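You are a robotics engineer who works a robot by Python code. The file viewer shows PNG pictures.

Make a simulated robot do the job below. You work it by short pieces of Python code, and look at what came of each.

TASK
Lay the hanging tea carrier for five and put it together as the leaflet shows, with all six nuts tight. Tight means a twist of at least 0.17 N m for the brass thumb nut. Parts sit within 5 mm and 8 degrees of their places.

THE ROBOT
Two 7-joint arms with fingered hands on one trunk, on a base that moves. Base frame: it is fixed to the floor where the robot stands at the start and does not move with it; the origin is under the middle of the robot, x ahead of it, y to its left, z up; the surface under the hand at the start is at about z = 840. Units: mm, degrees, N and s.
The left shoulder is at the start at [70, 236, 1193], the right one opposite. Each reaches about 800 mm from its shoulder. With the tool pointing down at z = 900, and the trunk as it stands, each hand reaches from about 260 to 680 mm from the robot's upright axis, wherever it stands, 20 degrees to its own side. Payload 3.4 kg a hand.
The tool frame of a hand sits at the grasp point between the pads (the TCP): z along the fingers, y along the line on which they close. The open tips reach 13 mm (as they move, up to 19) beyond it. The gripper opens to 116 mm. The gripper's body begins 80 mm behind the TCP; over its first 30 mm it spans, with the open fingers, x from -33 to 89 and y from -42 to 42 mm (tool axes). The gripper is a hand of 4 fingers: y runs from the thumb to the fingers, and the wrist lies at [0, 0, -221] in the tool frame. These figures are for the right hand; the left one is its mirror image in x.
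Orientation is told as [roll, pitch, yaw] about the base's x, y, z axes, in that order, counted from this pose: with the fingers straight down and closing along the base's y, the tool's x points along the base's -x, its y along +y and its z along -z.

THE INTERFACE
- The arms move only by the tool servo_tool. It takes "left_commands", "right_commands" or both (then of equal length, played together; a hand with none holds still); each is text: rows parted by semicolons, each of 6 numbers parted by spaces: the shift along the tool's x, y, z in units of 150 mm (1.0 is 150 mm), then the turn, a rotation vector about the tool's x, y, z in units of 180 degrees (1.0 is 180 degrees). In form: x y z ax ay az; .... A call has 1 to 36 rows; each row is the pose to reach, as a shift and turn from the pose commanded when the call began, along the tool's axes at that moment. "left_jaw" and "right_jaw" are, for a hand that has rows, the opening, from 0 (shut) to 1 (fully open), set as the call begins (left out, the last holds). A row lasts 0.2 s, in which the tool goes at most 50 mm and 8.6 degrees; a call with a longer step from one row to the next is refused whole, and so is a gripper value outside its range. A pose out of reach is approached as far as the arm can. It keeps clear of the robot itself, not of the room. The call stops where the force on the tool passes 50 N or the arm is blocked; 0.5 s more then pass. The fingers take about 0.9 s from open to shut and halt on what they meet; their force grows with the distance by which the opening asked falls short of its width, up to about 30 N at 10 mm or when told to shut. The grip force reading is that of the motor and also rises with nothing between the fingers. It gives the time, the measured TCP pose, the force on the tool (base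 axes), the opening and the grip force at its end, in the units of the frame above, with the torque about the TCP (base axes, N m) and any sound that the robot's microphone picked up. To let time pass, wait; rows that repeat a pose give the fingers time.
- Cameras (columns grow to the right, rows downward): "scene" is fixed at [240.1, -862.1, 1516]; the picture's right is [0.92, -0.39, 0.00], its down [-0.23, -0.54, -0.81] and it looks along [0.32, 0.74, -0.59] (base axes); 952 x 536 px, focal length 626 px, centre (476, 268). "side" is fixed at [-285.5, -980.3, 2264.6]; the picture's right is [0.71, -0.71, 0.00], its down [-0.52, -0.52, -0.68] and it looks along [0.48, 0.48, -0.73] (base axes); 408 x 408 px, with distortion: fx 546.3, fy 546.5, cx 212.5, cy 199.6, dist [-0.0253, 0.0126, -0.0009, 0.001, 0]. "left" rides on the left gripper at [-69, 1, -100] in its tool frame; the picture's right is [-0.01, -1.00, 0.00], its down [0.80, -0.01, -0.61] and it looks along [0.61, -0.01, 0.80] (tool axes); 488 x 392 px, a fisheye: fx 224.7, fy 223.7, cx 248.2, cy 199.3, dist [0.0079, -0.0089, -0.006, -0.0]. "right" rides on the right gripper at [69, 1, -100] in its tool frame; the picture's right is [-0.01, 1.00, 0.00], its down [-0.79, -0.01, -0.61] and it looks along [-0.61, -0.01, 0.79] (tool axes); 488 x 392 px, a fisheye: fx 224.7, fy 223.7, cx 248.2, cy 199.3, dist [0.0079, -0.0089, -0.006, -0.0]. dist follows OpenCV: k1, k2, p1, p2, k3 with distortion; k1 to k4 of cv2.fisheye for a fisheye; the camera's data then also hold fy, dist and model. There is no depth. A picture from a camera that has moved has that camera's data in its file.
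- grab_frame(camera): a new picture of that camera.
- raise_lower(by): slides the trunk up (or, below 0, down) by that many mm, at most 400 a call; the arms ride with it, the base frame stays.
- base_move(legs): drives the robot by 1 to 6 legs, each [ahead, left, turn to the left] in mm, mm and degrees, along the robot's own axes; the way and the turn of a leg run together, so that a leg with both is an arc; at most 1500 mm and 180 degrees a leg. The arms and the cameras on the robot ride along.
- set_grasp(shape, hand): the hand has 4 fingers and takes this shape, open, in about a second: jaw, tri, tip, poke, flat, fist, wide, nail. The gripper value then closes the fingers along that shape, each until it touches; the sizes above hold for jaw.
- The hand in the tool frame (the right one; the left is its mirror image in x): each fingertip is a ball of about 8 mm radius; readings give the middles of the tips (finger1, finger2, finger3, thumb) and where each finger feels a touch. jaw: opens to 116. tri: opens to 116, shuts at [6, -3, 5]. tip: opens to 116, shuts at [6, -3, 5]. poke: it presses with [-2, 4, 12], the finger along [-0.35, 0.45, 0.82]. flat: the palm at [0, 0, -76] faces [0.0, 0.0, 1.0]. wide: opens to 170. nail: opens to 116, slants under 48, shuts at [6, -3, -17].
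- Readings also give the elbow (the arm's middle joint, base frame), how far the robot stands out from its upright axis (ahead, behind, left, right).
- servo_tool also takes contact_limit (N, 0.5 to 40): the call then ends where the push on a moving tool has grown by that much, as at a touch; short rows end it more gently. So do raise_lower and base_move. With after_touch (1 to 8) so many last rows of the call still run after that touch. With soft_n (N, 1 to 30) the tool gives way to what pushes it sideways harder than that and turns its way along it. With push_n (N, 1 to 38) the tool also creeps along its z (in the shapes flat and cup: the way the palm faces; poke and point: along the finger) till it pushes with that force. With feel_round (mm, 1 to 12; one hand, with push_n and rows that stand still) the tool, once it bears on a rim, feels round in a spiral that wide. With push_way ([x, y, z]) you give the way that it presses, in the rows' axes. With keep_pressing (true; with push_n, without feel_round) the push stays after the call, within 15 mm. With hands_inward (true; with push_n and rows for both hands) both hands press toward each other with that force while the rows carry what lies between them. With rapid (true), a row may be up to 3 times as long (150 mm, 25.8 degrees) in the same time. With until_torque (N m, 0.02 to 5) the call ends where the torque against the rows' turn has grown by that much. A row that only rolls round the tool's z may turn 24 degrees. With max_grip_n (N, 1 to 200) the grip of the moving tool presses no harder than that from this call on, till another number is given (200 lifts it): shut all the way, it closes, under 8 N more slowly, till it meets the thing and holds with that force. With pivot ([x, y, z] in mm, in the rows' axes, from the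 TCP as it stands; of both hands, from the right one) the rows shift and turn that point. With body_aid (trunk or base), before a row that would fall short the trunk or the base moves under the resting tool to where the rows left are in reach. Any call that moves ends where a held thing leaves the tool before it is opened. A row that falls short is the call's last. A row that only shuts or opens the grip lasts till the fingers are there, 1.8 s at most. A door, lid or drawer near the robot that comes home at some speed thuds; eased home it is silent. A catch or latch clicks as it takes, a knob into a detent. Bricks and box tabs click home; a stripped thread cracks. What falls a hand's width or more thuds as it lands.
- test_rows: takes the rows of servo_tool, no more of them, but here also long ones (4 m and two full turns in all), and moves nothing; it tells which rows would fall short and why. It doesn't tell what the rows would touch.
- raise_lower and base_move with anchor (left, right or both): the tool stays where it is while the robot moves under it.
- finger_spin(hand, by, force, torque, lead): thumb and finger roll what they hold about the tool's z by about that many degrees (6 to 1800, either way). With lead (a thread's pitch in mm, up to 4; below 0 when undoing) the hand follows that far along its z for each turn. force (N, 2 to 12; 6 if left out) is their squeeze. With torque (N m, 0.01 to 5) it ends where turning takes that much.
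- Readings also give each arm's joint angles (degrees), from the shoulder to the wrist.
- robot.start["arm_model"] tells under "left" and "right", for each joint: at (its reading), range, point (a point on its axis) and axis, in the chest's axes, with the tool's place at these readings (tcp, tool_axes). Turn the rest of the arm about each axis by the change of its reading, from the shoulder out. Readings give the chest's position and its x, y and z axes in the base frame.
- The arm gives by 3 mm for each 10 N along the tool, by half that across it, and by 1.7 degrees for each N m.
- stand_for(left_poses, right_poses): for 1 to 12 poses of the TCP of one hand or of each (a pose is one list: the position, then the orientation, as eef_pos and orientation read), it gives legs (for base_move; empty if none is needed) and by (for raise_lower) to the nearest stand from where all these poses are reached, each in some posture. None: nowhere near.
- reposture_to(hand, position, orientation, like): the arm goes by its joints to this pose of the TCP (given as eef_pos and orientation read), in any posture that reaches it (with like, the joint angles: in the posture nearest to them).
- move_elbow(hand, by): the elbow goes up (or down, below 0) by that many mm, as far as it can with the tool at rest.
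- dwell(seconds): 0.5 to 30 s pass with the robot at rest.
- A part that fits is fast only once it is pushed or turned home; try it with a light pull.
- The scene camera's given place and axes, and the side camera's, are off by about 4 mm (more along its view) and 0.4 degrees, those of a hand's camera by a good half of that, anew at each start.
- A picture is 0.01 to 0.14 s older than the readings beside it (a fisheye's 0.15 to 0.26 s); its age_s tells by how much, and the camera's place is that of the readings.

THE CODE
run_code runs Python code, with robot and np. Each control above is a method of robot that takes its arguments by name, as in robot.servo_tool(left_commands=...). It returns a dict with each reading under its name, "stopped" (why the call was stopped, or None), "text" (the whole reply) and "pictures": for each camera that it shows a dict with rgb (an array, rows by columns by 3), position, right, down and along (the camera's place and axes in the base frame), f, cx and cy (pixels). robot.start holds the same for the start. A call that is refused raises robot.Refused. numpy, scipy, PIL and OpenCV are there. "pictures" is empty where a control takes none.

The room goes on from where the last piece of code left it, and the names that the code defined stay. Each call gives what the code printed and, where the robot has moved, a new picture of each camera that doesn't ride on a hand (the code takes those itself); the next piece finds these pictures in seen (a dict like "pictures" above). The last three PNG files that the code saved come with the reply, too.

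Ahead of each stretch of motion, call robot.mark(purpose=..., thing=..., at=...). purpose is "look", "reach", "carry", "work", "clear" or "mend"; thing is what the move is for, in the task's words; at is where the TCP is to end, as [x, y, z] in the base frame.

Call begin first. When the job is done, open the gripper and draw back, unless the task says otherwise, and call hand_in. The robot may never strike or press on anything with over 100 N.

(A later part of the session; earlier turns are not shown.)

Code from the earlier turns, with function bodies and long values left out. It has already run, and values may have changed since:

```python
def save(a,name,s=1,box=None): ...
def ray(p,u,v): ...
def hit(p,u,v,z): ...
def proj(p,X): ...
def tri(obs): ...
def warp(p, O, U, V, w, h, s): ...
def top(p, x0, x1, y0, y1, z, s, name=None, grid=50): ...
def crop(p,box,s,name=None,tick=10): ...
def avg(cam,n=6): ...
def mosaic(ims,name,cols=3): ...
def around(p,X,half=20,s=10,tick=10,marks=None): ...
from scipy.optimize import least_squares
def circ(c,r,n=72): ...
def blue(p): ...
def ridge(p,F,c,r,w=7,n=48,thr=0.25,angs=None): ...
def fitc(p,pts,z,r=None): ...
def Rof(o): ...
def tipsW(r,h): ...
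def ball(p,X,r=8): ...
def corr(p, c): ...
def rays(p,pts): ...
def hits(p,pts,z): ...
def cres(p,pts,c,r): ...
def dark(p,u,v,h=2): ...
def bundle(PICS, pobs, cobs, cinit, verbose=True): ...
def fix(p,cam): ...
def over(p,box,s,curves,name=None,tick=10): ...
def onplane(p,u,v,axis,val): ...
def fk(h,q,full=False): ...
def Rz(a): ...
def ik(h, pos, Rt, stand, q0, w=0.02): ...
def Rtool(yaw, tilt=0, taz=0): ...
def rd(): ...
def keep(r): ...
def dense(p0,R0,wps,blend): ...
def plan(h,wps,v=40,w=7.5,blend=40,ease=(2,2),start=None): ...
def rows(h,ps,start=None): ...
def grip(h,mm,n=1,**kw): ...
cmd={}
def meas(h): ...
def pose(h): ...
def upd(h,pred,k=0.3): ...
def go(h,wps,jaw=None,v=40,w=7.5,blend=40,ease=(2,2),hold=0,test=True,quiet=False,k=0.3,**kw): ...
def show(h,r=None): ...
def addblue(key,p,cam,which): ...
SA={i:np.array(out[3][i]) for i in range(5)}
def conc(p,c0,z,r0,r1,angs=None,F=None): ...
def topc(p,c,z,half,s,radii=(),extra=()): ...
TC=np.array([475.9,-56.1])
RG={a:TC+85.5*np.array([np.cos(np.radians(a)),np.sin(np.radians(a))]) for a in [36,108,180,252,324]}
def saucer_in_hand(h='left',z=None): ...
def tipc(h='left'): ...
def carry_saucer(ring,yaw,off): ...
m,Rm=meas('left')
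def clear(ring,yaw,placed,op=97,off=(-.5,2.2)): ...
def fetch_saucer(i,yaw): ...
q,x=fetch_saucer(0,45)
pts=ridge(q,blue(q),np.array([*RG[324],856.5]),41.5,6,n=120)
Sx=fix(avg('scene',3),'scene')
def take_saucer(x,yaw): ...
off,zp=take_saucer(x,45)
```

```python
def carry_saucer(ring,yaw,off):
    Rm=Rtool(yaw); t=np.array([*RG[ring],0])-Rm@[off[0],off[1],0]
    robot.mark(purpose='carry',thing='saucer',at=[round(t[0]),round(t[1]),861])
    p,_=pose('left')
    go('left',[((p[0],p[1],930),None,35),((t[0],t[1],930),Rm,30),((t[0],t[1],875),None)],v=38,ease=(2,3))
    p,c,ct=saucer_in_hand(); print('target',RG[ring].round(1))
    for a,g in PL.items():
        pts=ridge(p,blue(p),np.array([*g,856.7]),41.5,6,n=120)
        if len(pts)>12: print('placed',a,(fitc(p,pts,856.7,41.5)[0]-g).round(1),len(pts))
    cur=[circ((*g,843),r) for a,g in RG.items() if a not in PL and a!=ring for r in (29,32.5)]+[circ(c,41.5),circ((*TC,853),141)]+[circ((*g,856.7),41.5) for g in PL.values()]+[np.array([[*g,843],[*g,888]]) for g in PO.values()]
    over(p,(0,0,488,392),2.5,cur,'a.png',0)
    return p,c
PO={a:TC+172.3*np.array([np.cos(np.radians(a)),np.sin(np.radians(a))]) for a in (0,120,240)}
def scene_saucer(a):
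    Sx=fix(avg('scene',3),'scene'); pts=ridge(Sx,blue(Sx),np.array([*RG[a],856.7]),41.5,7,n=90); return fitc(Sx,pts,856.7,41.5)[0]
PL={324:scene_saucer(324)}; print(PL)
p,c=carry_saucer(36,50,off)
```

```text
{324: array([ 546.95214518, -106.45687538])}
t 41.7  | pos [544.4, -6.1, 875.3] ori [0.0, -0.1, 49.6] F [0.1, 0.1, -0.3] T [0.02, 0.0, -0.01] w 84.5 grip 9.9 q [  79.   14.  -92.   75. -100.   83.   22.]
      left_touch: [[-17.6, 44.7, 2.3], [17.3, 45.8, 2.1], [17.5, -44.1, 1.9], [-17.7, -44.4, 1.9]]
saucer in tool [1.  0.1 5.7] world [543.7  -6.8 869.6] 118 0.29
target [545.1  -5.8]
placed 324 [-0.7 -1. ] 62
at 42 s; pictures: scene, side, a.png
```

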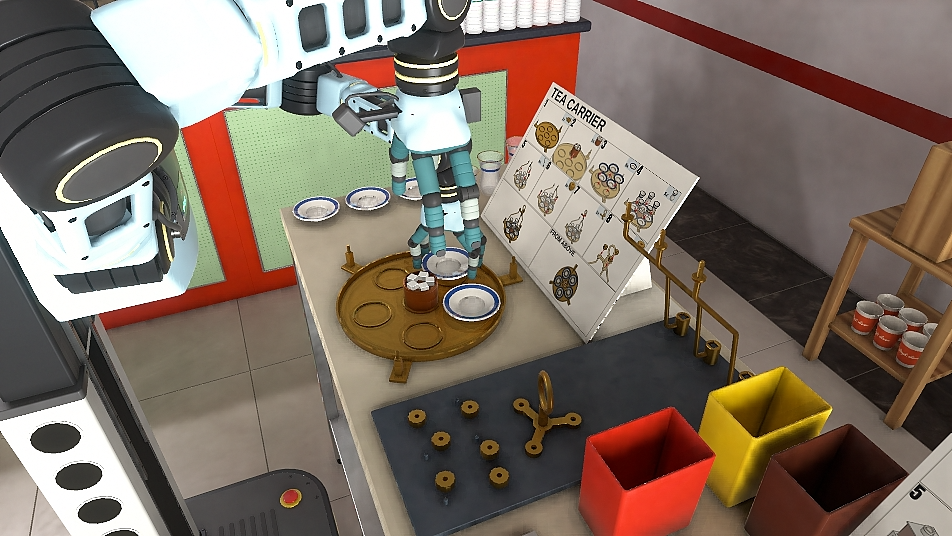

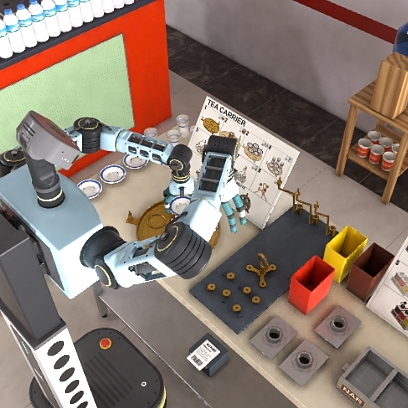

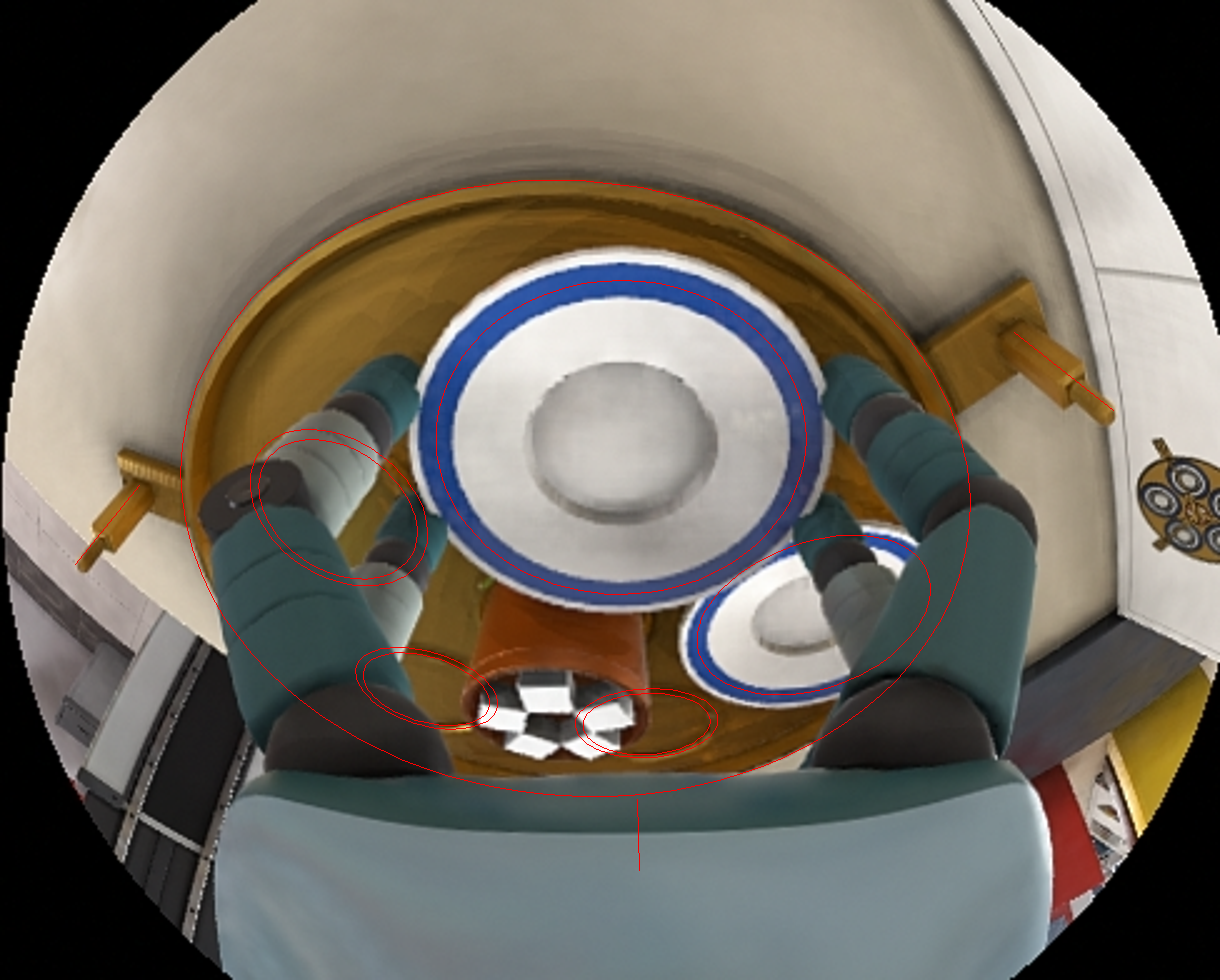

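```python
def lower_saucer(d,yaw,zp):
    m,Rm=meas('left'); cmd['left']=(m,pose('left')[1])
    r=go('left',[((m[0]+d[0],m[1]+d[1],m[2]-5),Rtool(yaw),2),((m[0]+d[0],m[1]+d[1],zp+0.5),None)],v=3.5,ease=(0,0),contact_limit=2)
    return meas('left')[0][2]-zp
dz=lower_saucer((1.0,0.7),50,zp); print('dz',dz)
if dz<5.2:
    robot.mark(purpose='clear',thing='saucer',at=[545,-6,925])
    grip('left',95)
    q,x=fetch_saucer(4,45)
    PL[36]=scene_saucer(36); PL[324]=scene_saucer(324); print({a:(g-RG[a]).round(1) for a,g in PL.items()})
    over(q,(0,0,488,392),2,[circ((*x,853.2),41.5)],'a.png',0); G1=q
```

```text
t 43.5 STOP:stopped in row 6 (left hand): the force on the tool changed by as much as was asked; the commanded pose now lies on the row's line, as far along as the tool got | pos [547.0, -4.1, 864.1] ori [0.0, -0.1, 50.1] F [-0.2, -1.3, 0.1] T [0.0, 0.01, 0.04] w 84.5 grip 10.0 q [  78.   14.  -92.   74. -100.   82.   22.]
      left_touch: [[-18.3, 45.2, 2.7], [16.4, 45.2, 1.8], [18.1, -43.7, 2.5], [-18.3, -43.5, 1.6]]
dz 6.899999999999977
at 43 s; pictures: scene, side
```

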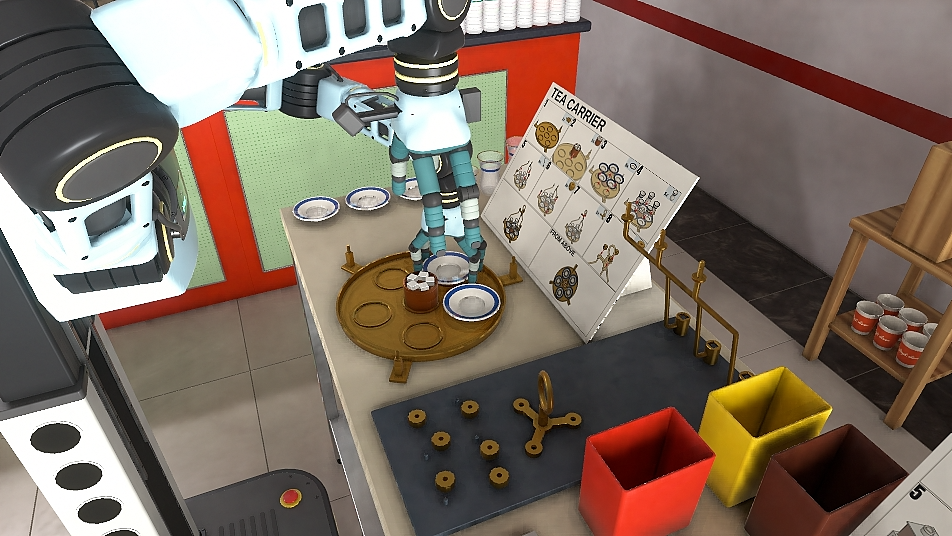

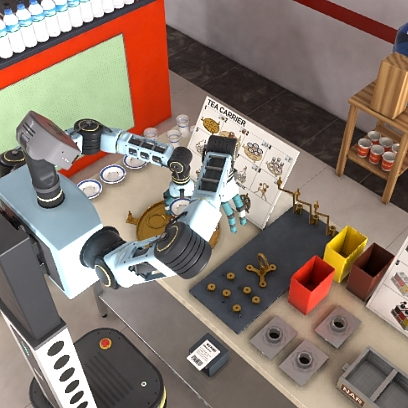

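```python
p,c,ct=saucer_in_hand(); print(RG[36])
g=PL[324]; pts=ridge(p,blue(p),np.array([*g,856.7]),41.5,6,n=120); print((fitc(p,pts,856.7,41.5)[0]-g).round(1))
cur=[circ(c,41.5),circ((*TC,853),141)]+[circ((*g,856.7),41.5) for g in PL.values()]+[np.array([[*g,843],[*g,888]]) for g in PO.values()]
over(p,(0,40,488,320),3,cur,'a.png',0)
```

```text
saucer in tool [1.  1.1 6.4] world [545.5  -4.2 857.7] 114 0.28
[545.07095302  -5.84436093]
[ 0.5 -0.2]
at 43 s; pictures: a.png
```

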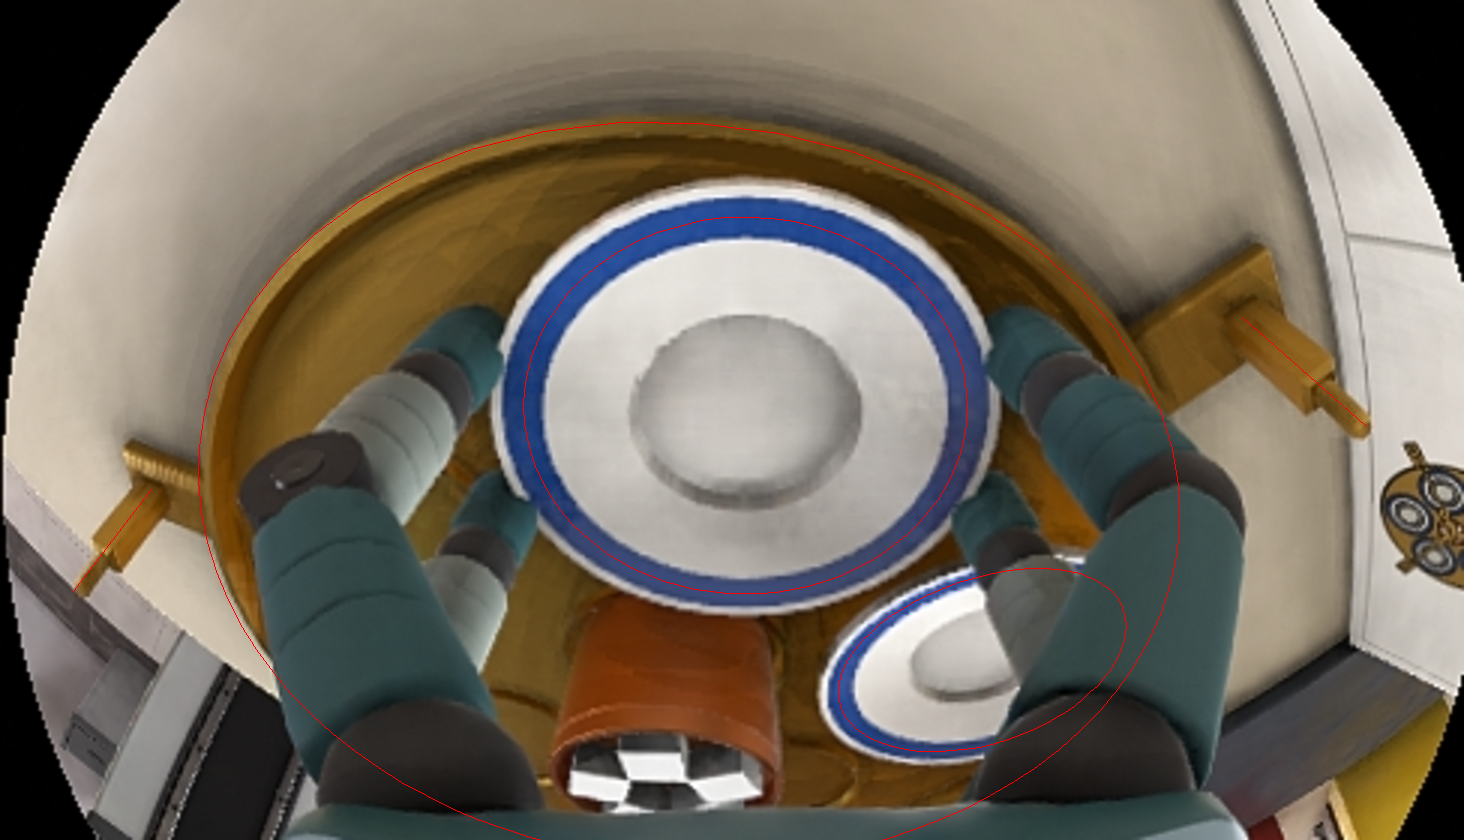

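```python
m,_=meas('left'); cmd['left']=(m,pose('left')[1])
go('left',[((m[0]-0.3,m[1]-1.3,m[2]-.5),None,.3),((m[0]-0.3,m[1]-1.3,m[2]-5),None)],v=1.5,ease=(0,0),contact_limit=2)
p,c,ct=saucer_in_hand()
if c[2]<857.8:
    robot.mark(purpose='clear',thing='saucer',at=[545,-6,925])
    grip('left',95)
    q,x=fetch_saucer(4,45)
    PL[36]=scene_saucer(36); PL[324]=scene_saucer(324); print({a:(g-RG[a]).round(1) for a,g in PL.items()})
    over(q,(0,0,488,392),2,[circ((*x,853.2),41.5)],'a.png',0); G1=q
```

```text
t 44.6 STOP:stopped in row 3 (left hand): the force on the tool changed by as much as was asked; the commanded pose now lies on the row's line, as far along as the tool got | pos [546.8, -4.5, 863.6] ori [0.0, -0.1, 50.1] F [0.2, -1.4, -0.3] T [0.0, 0.02, 0.0] w 84.5 grip 9.6 q [  78.   14.  -92.   74. -100.   82.   22.]
      left_touch: [[-18.0, 45.0, 1.8], [16.8, 44.7, 2.4], [17.7, -43.6, 2.3], [-17.8, -44.4, 1.9]]
saucer in tool [0.9 0.9 6.4] world [545.5  -4.6 857.2] 117 0.33
t 45.9  | pos [546.4, -5.2, 864.5] ori [0.0, -0.1, 50.1] F [0.2, -0.2, -0.5] T [-0.01, 0.03, -0.04] w 95.5 grip 0.1 q [  78.   13.  -92.   74. -100.   82.   22.]
      left_mean force: [0.07, -0.35, -0.3]
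t 49.4  | pos [589.1, 306.3, 883.2] ori [0.0, 0.3, 44.9] F [-1.0, -0.3, -0.2] T [-0.01, 0.02, 0.05] w 95.9 grip 0.1 q [ 78.  51. -87.  75. -96.  82. -21.]
saucer seen [590.5 305.6] model [589.5 308. ] 85
{324: array([ 1.9, -0.1]), 36: array([0. , 2.1])}
at 49 s; pictures: scene, side, a.png
```

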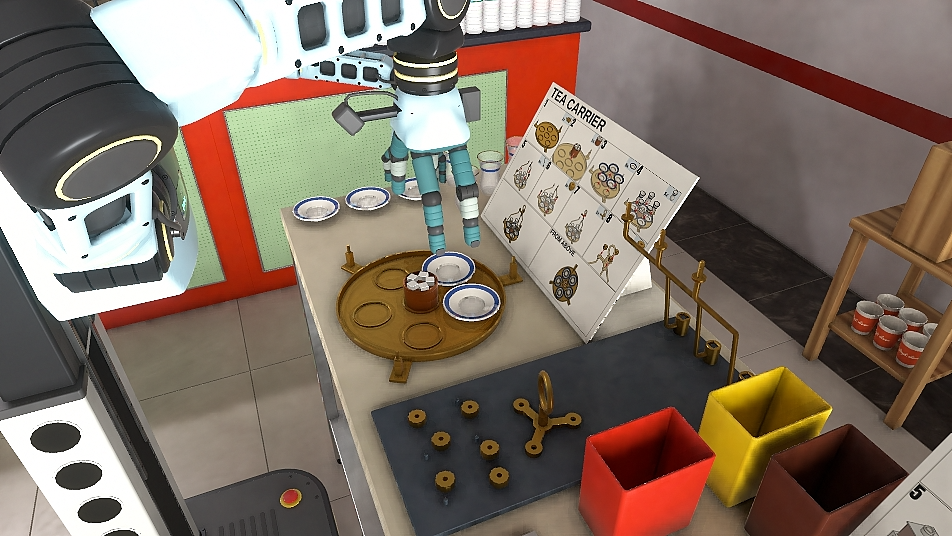

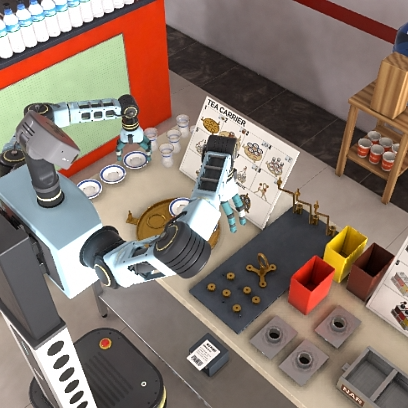

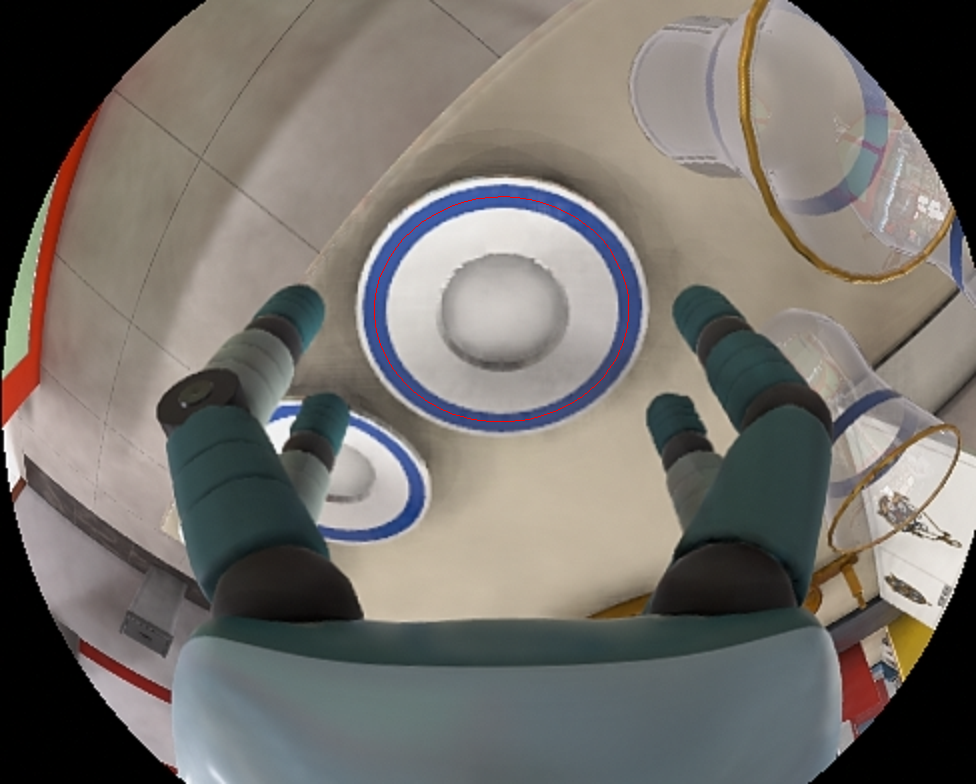

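```python
off,zp=take_saucer(x+[-0.3,0.3],45); print(off,zp)
cl=[(clear(252,y,[324],95,off),y) for y in range(50,66,1)]; yaw=max(cl)[1]; print(max(cl))
p,c=carry_saucer(252,yaw,off)
```

```text
t 50.4  | pos [588.5, 304.8, 859.8] ori [0.0, 0.3, 44.9] F [0.1, 0.2, -0.2] T [0.0, -0.02, 0.02] w 104.3 grip 0.1 q [ 76.  49. -88.  73. -96.  79. -21.]
t 51.9  | pos [588.6, 305.2, 859.5] ori [0.0, 0.3, 44.9] F [1.0, -0.7, -1.2] T [-0.01, -0.05, 0.0] w 87.3 grip 9.9 q [ 76.  49. -88.  73. -96.  79. -22.]
      left_mean force: [-0.02, -0.12, -0.02] / left_touch: [[-16.3, 44.4, 1.8], [17.4, 43.5, 1.6], [15.8, -45.3, 2.4], [-17.6, -46.2, 2.2]]
saucer in tool [-2.1  0.3  6.9] world [589.9 306.9 852.6] 75 0.31
tips [ 0.1 -0.7  5. ]
[-0.61335558 -0.45547295] 859.5
(np.float64(3.4), 58)
t 56.7  | pos [450.6, -135.8, 872.8] ori [-0.1, 0.2, 58.3] F [1.0, 0.3, -1.1] T [0.03, 0.04, -0.02] w 84.7 grip 9.9 q [  78.   -5.  -93.   75. -102.   84.   49.]
      left_touch: [[-18.3, 45.4, 2.1], [16.0, 43.6, 2.3], [15.9, -45.1, 2.3], [-17.8, -46.1, 2.2]]
saucer in tool [-1.5 -1.5  5.8] world [ 452.6 -135.4  867. ] 81 0.26
target [ 449.5 -137.4]
placed 324 [-0.3 -1. ] 89
at 57 s; pictures: scene, side, a.png
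```

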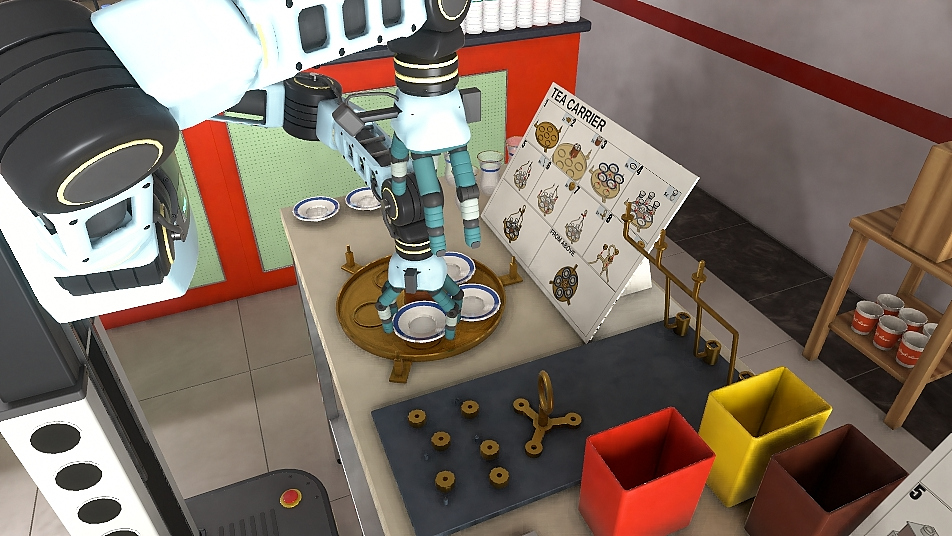

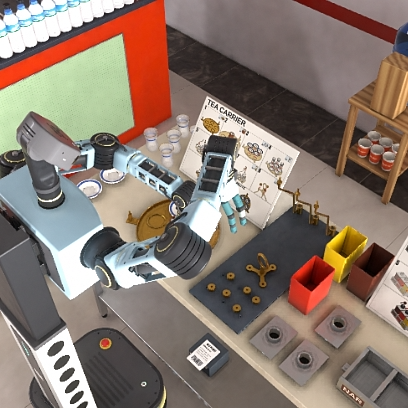

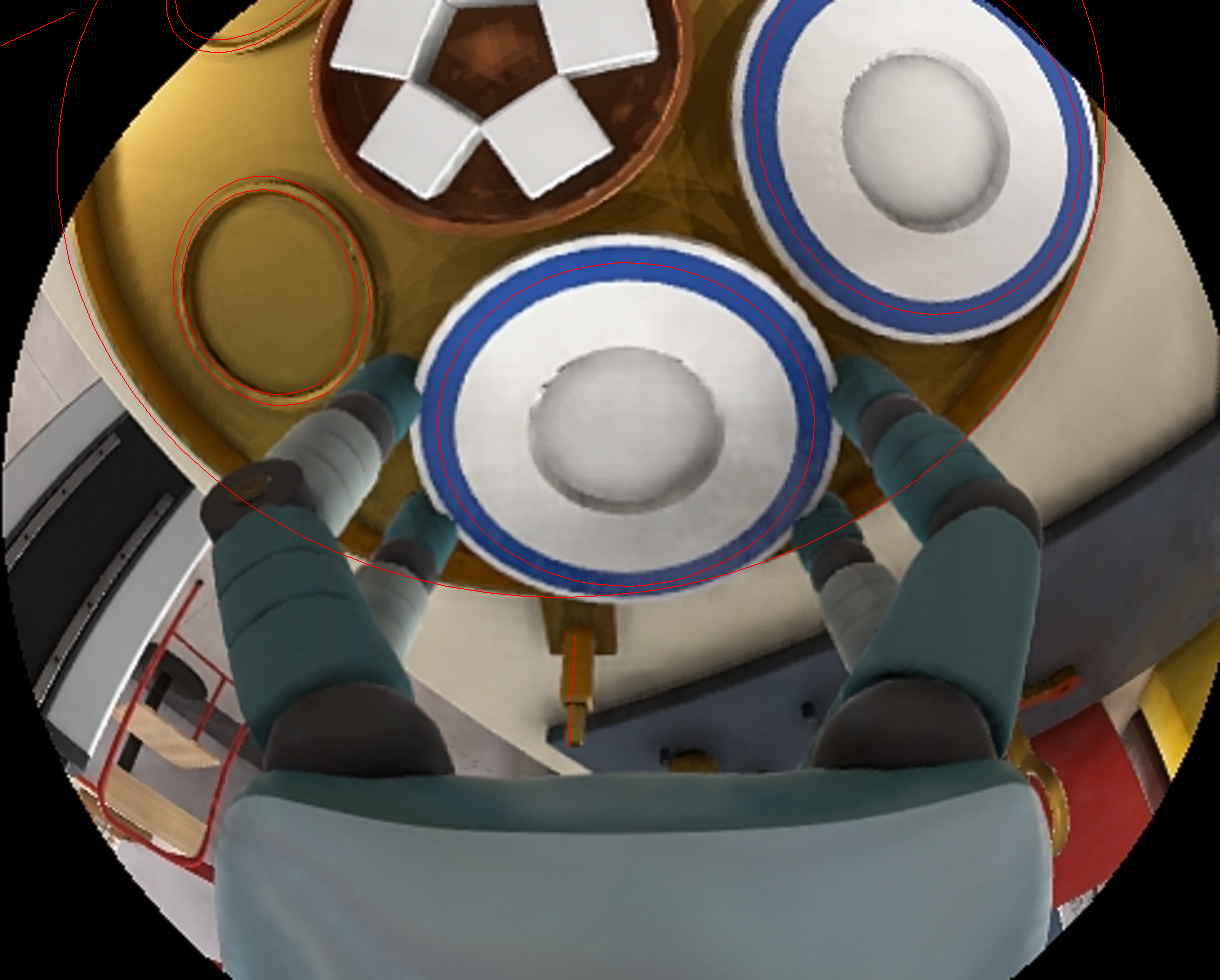

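```python
P252=p
dz=lower_saucer((-1.8,-2.2),yaw,zp); print('dz',dz)
p,c,ct=saucer_in_hand()
if c[2]<857.8:
    robot.mark(purpose='clear',thing='saucer',at=[450,-137,925])
    grip('left',95)
    q,x=fetch_saucer(3,-45)
    for a in (36,324,252): PL[a]=scene_saucer(a)
    print({a:(g-RG[a]).round(1) for a,g in PL.items()})
    over(q,(0,0,488,392),2,[circ((*x,853.2),41.5)],'a.png',0); G2=q
```

```text
t 58.3 STOP:stopped in row 4 (left hand): the force on the tool changed by as much as was asked; the commanded pose now lies on the row's line, as far along as the tool got | pos [449.1, -138.6, 864.0] ori [-0.1, 0.2, 58.2] F [-0.8, -1.8, 0.5] T [0.0, 0.0, -0.01] w 84.8 grip 10.7 q [  77.   -5.  -94.   74. -102.   84.   49.]
      left_touch: [[-18.1, 44.7, 2.0], [16.1, 43.8, 2.5], [15.4, -45.2, 1.7], [-17.7, -46.4, 2.0]]
dz 4.5
saucer in tool [-1.7 -0.6  4.7] world [ 450.6 -137.5  859.3] 119 0.32
at 58 s; pictures: scene, side
```

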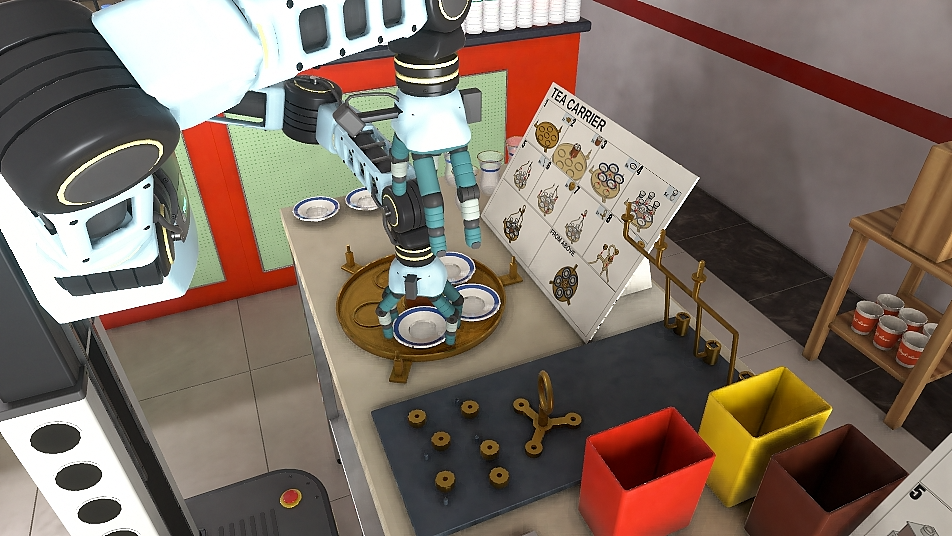

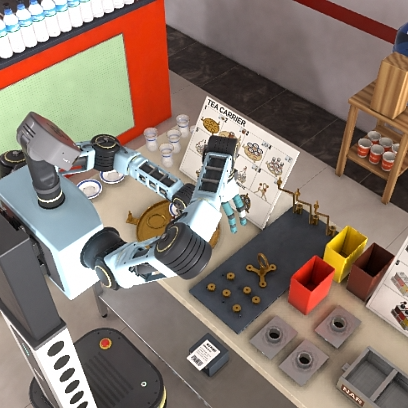

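```python
def saucer3d(pics,c0,tilt=True,verbose=True):
    obs=[(p,ridge(p,blue(p),np.array(c0),41.5,7,n=120)) for p in pics]
    obs=[(p,q) for p,q in obs if len(q)>10]
    def f(a):
        n=np.array([a[3],a[4],1.]); n/=np.linalg.norm(n); r=[]
        for p,q in obs:
            d=rays(p,q); o=np.array(p['position']); X=o+d*(((a[:3]-o)@n)/(d@n))[:,None]
            r.append((np.linalg.norm(X-a[:3],axis=1)-41.5)/np.sqrt(len(q))*5)
        r.append(a[3:]*(1 if tilt else 100)); return np.concatenate(r)
    s=least_squares(f,[*c0,0,0],loss='soft_l1',f_scale=.3)
    if verbose: print('c',s.x[:3].round(1),'tilt',np.degrees(s.x[3:]).round(1),[len(q) for _,q in obs])
    return s.x
Sx=fix(avg('scene',4),'scene')
saucer3d([p,Sx],c); saucer3d([p,Sx],(*PL[324],856.7)); saucer3d([Sx],(*PL[324],856.7),False); saucer3d([Sx],(*PL[36],856.7),False)
cur=[circ(c,41.5),circ((*TC,853),141),circ((*RG[180],843),29),circ((*RG[180],843),32.5)]+[circ((*g,856.7),41.5) for g in PL.values()]+[np.array([[*g,843],[*g,888]]) for g in PO.values()]
over(p,(0,0,488,320),3,cur,'a.png',0)
over(Sx,(370,240,520,370),8,[circ((*g,856.7),41.5) for g in RG.values()],'b.png')
```

```text
c [ 450.6 -137.   860.1] tilt [-0.5 -0.8] [118, 57]
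c [ 546.2 -108.2  858.3] tilt [ 0.6 -0.3] [78, 65]
c [ 546.1 -108.6  858.6] tilt [ 0.1 -0. ] [65]
c [522.3 -59.6 901.4] tilt [-0.  0.] [31]
at 58 s; pictures: a.png, b.png
```

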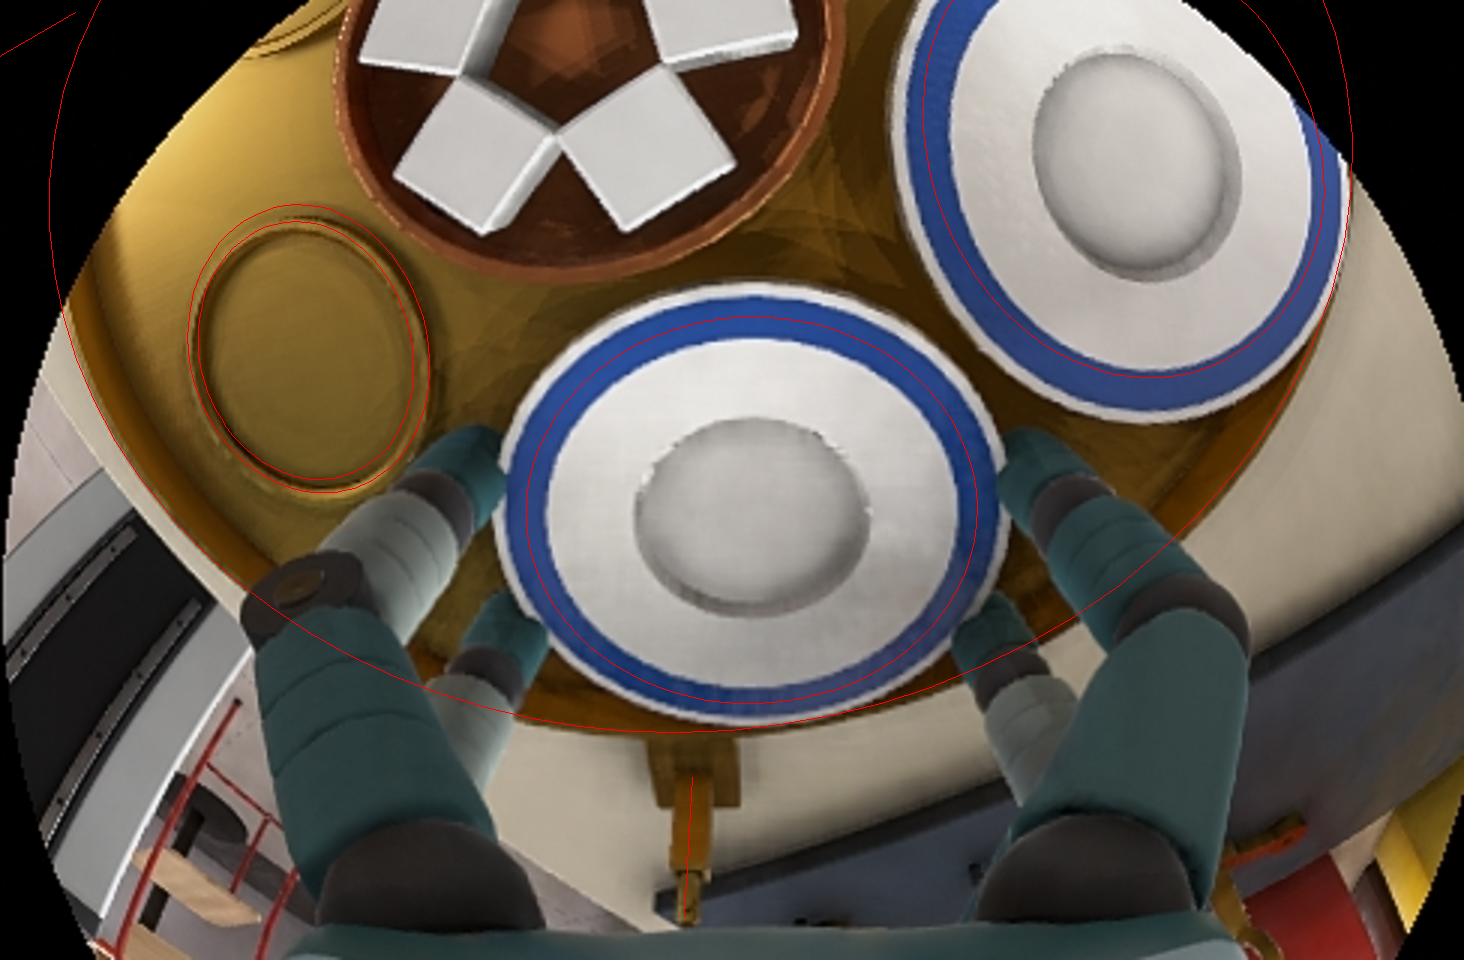

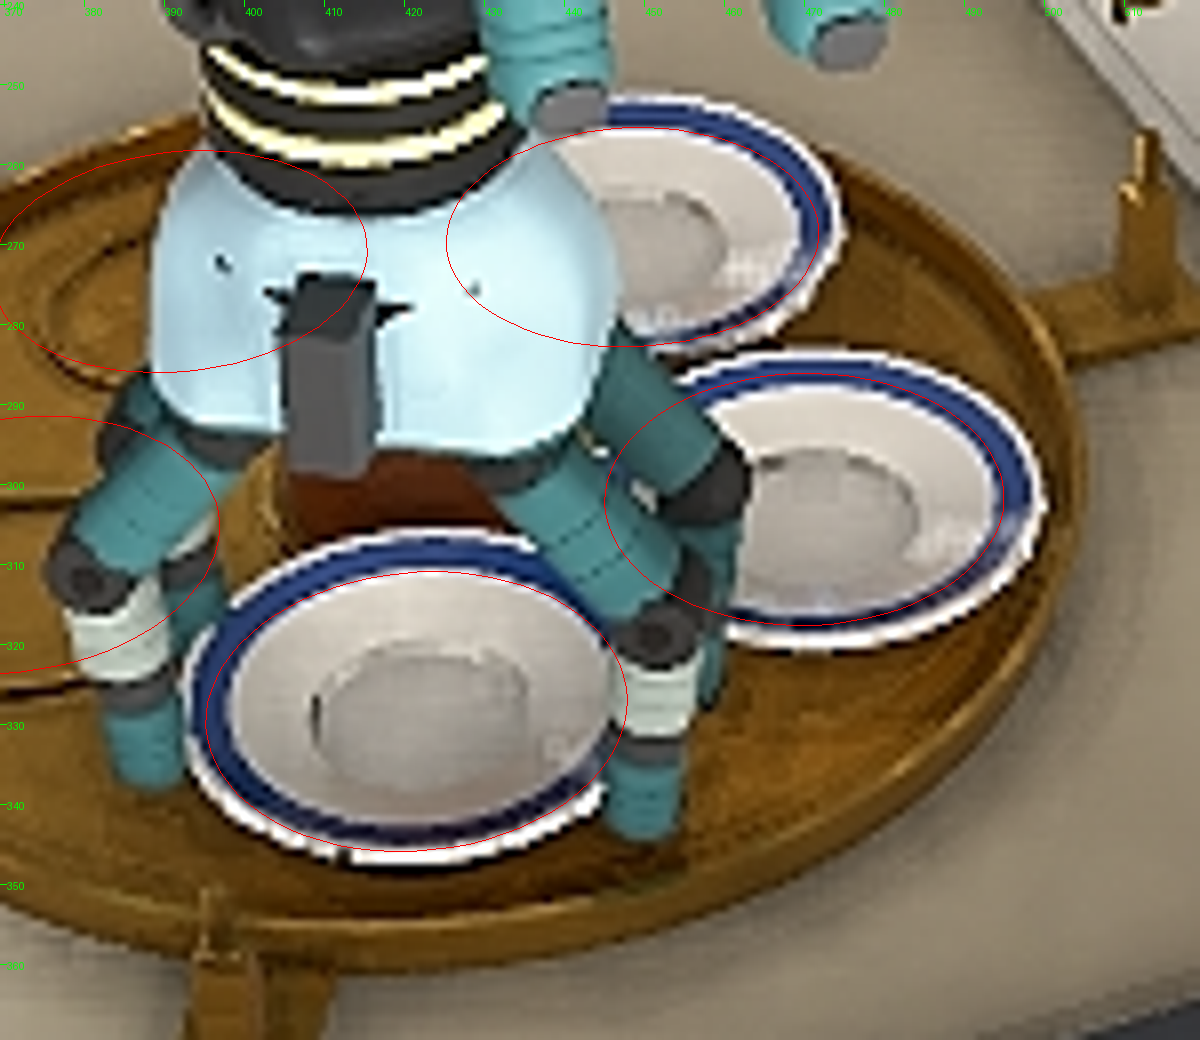

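```python
m,_=meas('left'); cmd['left']=(m,pose('left')[1])
go('left',[((m[0]-0.9,m[1]-1.6,m[2]-1.2),None,.3),((m[0]-0.9,m[1]-1.6,m[2]-4.5),None)],v=1.5,ease=(0,0),contact_limit=2.5)
p,c,ct=saucer_in_hand(); Sx=fix(avg('scene',3),'scene'); a=saucer3d([p,Sx],c); b=saucer3d([p,Sx],(*PL[324],857.5))
if a[2]-b[2]<1.3:
    robot.mark(purpose='clear',thing='saucer',at=[450,-137,925])
    grip('left',95)
    q,x=fetch_saucer(3,-45)
    for a in (36,324,252): PL[a]=scene_saucer(a)
    print({a:(g-RG[a]).round(1) for a,g in PL.items()})
    over(q,(0,0,488,392),2,[circ((*x,853.2),41.5)],'a.png',0); G2=q
```

```text
t 59.7 STOP:stopped in row 4 (left hand): the force on the tool changed by as much as was asked; the commanded pose now lies on the row's line, as far along as the tool got | pos [448.7, -140.3, 862.9] ori [-0.1, 0.2, 58.2] F [-1.0, -1.2, 1.0] T [0.03, 0.0, 0.01] w 84.7 grip 10.1 q [  76.   -6.  -94.   74. -102.   84.   49.]
      left_touch: [[-17.6, 44.9, 2.3], [15.7, 43.7, 1.8], [16.4, -44.4, 1.9], [-17.6, -45.3, 1.7]]
saucer in tool [-2.6 -0.1  5. ] world [ 450.1 -138.2  857.9] 87 0.35
c [ 450.2 -137.9  858.4] tilt [-0.7 -1.1] [116, 62]
c [ 546.3 -107.6  857.7] tilt [ 0.2 -0.2] [76, 64]
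t 61.0  | pos [449.0, -140.0, 862.8] ori [-0.1, 0.2, 58.3] F [0.1, 0.1, -0.7] T [-0.02, -0.02, -0.02] w 93.4 grip 0.0 q [  76.   -6.  -94.   74. -102.   84.   49.]
      left_mean force: [-0.31, -0.31, 0.29]
t 65.9  | pos [482.3, 307.7, 887.2] ori [0.3, 0.1, -45.0] F [-0.8, -0.4, -0.1] T [0.0, 0.0, -0.02] w 93.4 grip 0.0 q [ 79.  71. -91. 107. -98.  80. -98.]
saucer seen [479.6 308.7] model [479.9 308. ] 120
{324: array([ 1.9, -0.1]), 36: array([0.3, 2.8]), 252: array([1.4, 1.9])}
at 66 s; pictures: scene, side, a.png
```

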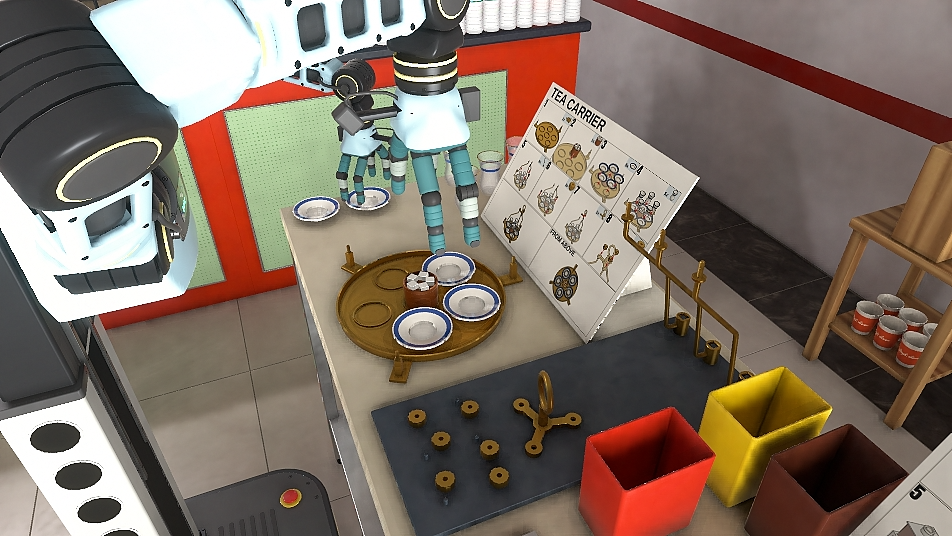

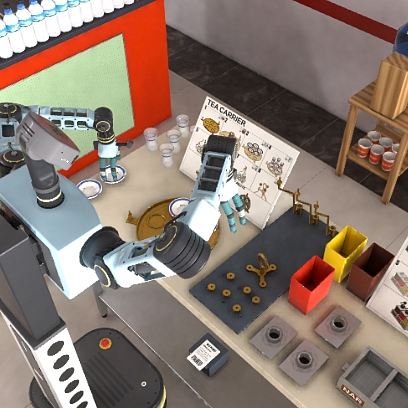

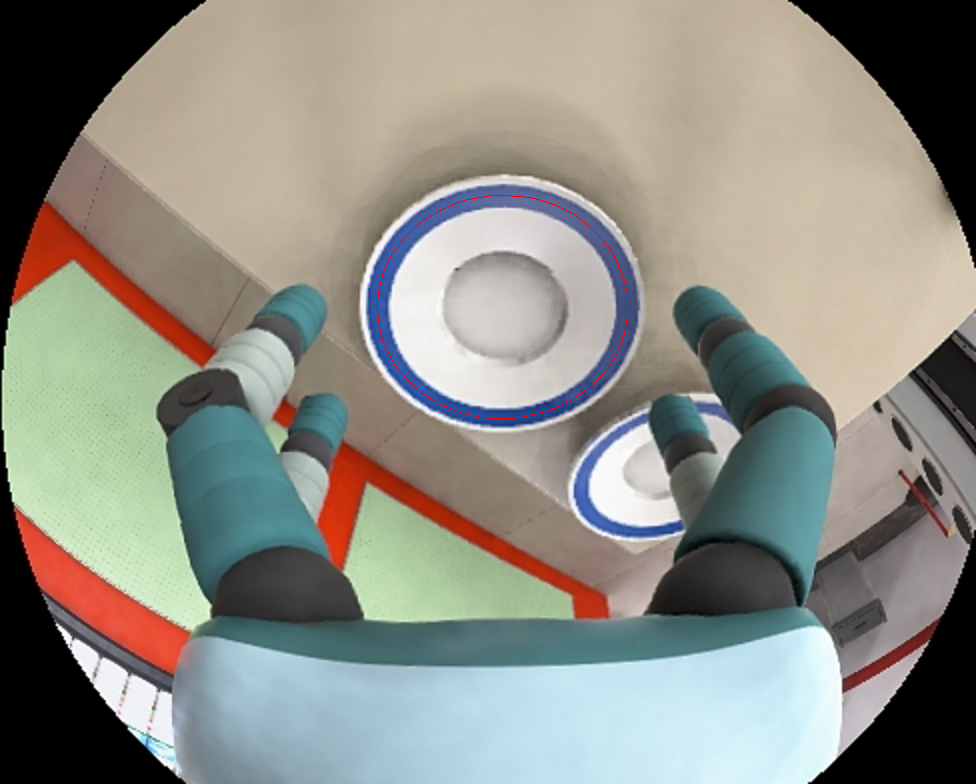

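```python
off,zp=take_saucer(x,-45); print(off,zp)
cl=[(clear(108,y,[36],95,off),y) for y in range(-66,-48,1)]; yaw=max(cl)[1]; print(max(cl))
ZS=857.8
def scene_saucer(a):
    Sx=fix(avg('scene',3),'scene'); pts=ridge(Sx,blue(Sx),np.array([*RG[a],ZS]),41.5,7,n=90); return fitc(Sx,pts,ZS,41.5)[0]
for a in PL: PL[a]=scene_saucer(a)
p,c=carry_saucer(108,yaw,off)
Sx=fix(avg('scene',3),'scene'); a=saucer3d([p,Sx],c)
```

```text
t 67.1  | pos [478.8, 309.0, 857.4] ori [0.3, 0.1, -45.0] F [0.1, 1.4, 0.3] T [0.01, 0.0, 0.02] w 101.5 grip 0.1 q [ 78.  70. -95. 106. -99.  75. -98.]
t 68.8  | pos [478.6, 308.9, 857.0] ori [0.3, 0.1, -45.0] F [-0.4, 0.0, 0.0] T [-0.01, -0.02, 0.0] w 81.9 grip 9.9 q [ 78.  70. -95. 106. -99.  75. -98.]
      left_mean force: [0.03, 0.0, -0.19] / left_touch: [[-18.4, 46.8, 0.9], [15.9, 45.9, 2.1], [16.4, -43.4, 1.9], [-17.8, -43.7, 1.5]]
saucer in tool [-2.3  0.9  2.8] world [480.9 307.9 854.2] 105 0.25
tips [0.  1.8 5.1]
[-0.75462292  1.10566429] 857.0
(np.float64(3.6), -58)
t 72.1  | pos [448.3, 24.4, 877.8] ori [-0.1, 0.2, -58.4] F [-0.3, 0.5, -0.5] T [0.01, -0.01, 0.04] w 81.6 grip 9.9 q [  81.   28.  -96.  106. -101.   83.  -69.]
      left_touch: [[-18.0, 47.0, 1.4], [16.6, 45.6, 1.0], [15.0, -42.8, 0.8], [-17.9, -44.6, 1.0]]
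saucer in tool [-0.9  1.5  3.9] world [450.1  24.4 873.9] 101 0.31
target [449.5  25.2]
placed 36 [-0.5  1.2] 52
placed 252 [-2.2 -0.4] 24
c [450.1  24.6 873.1] tilt [ 1.  -0.1] [108, 53]
at 72 s; pictures: scene, side, a.png
```

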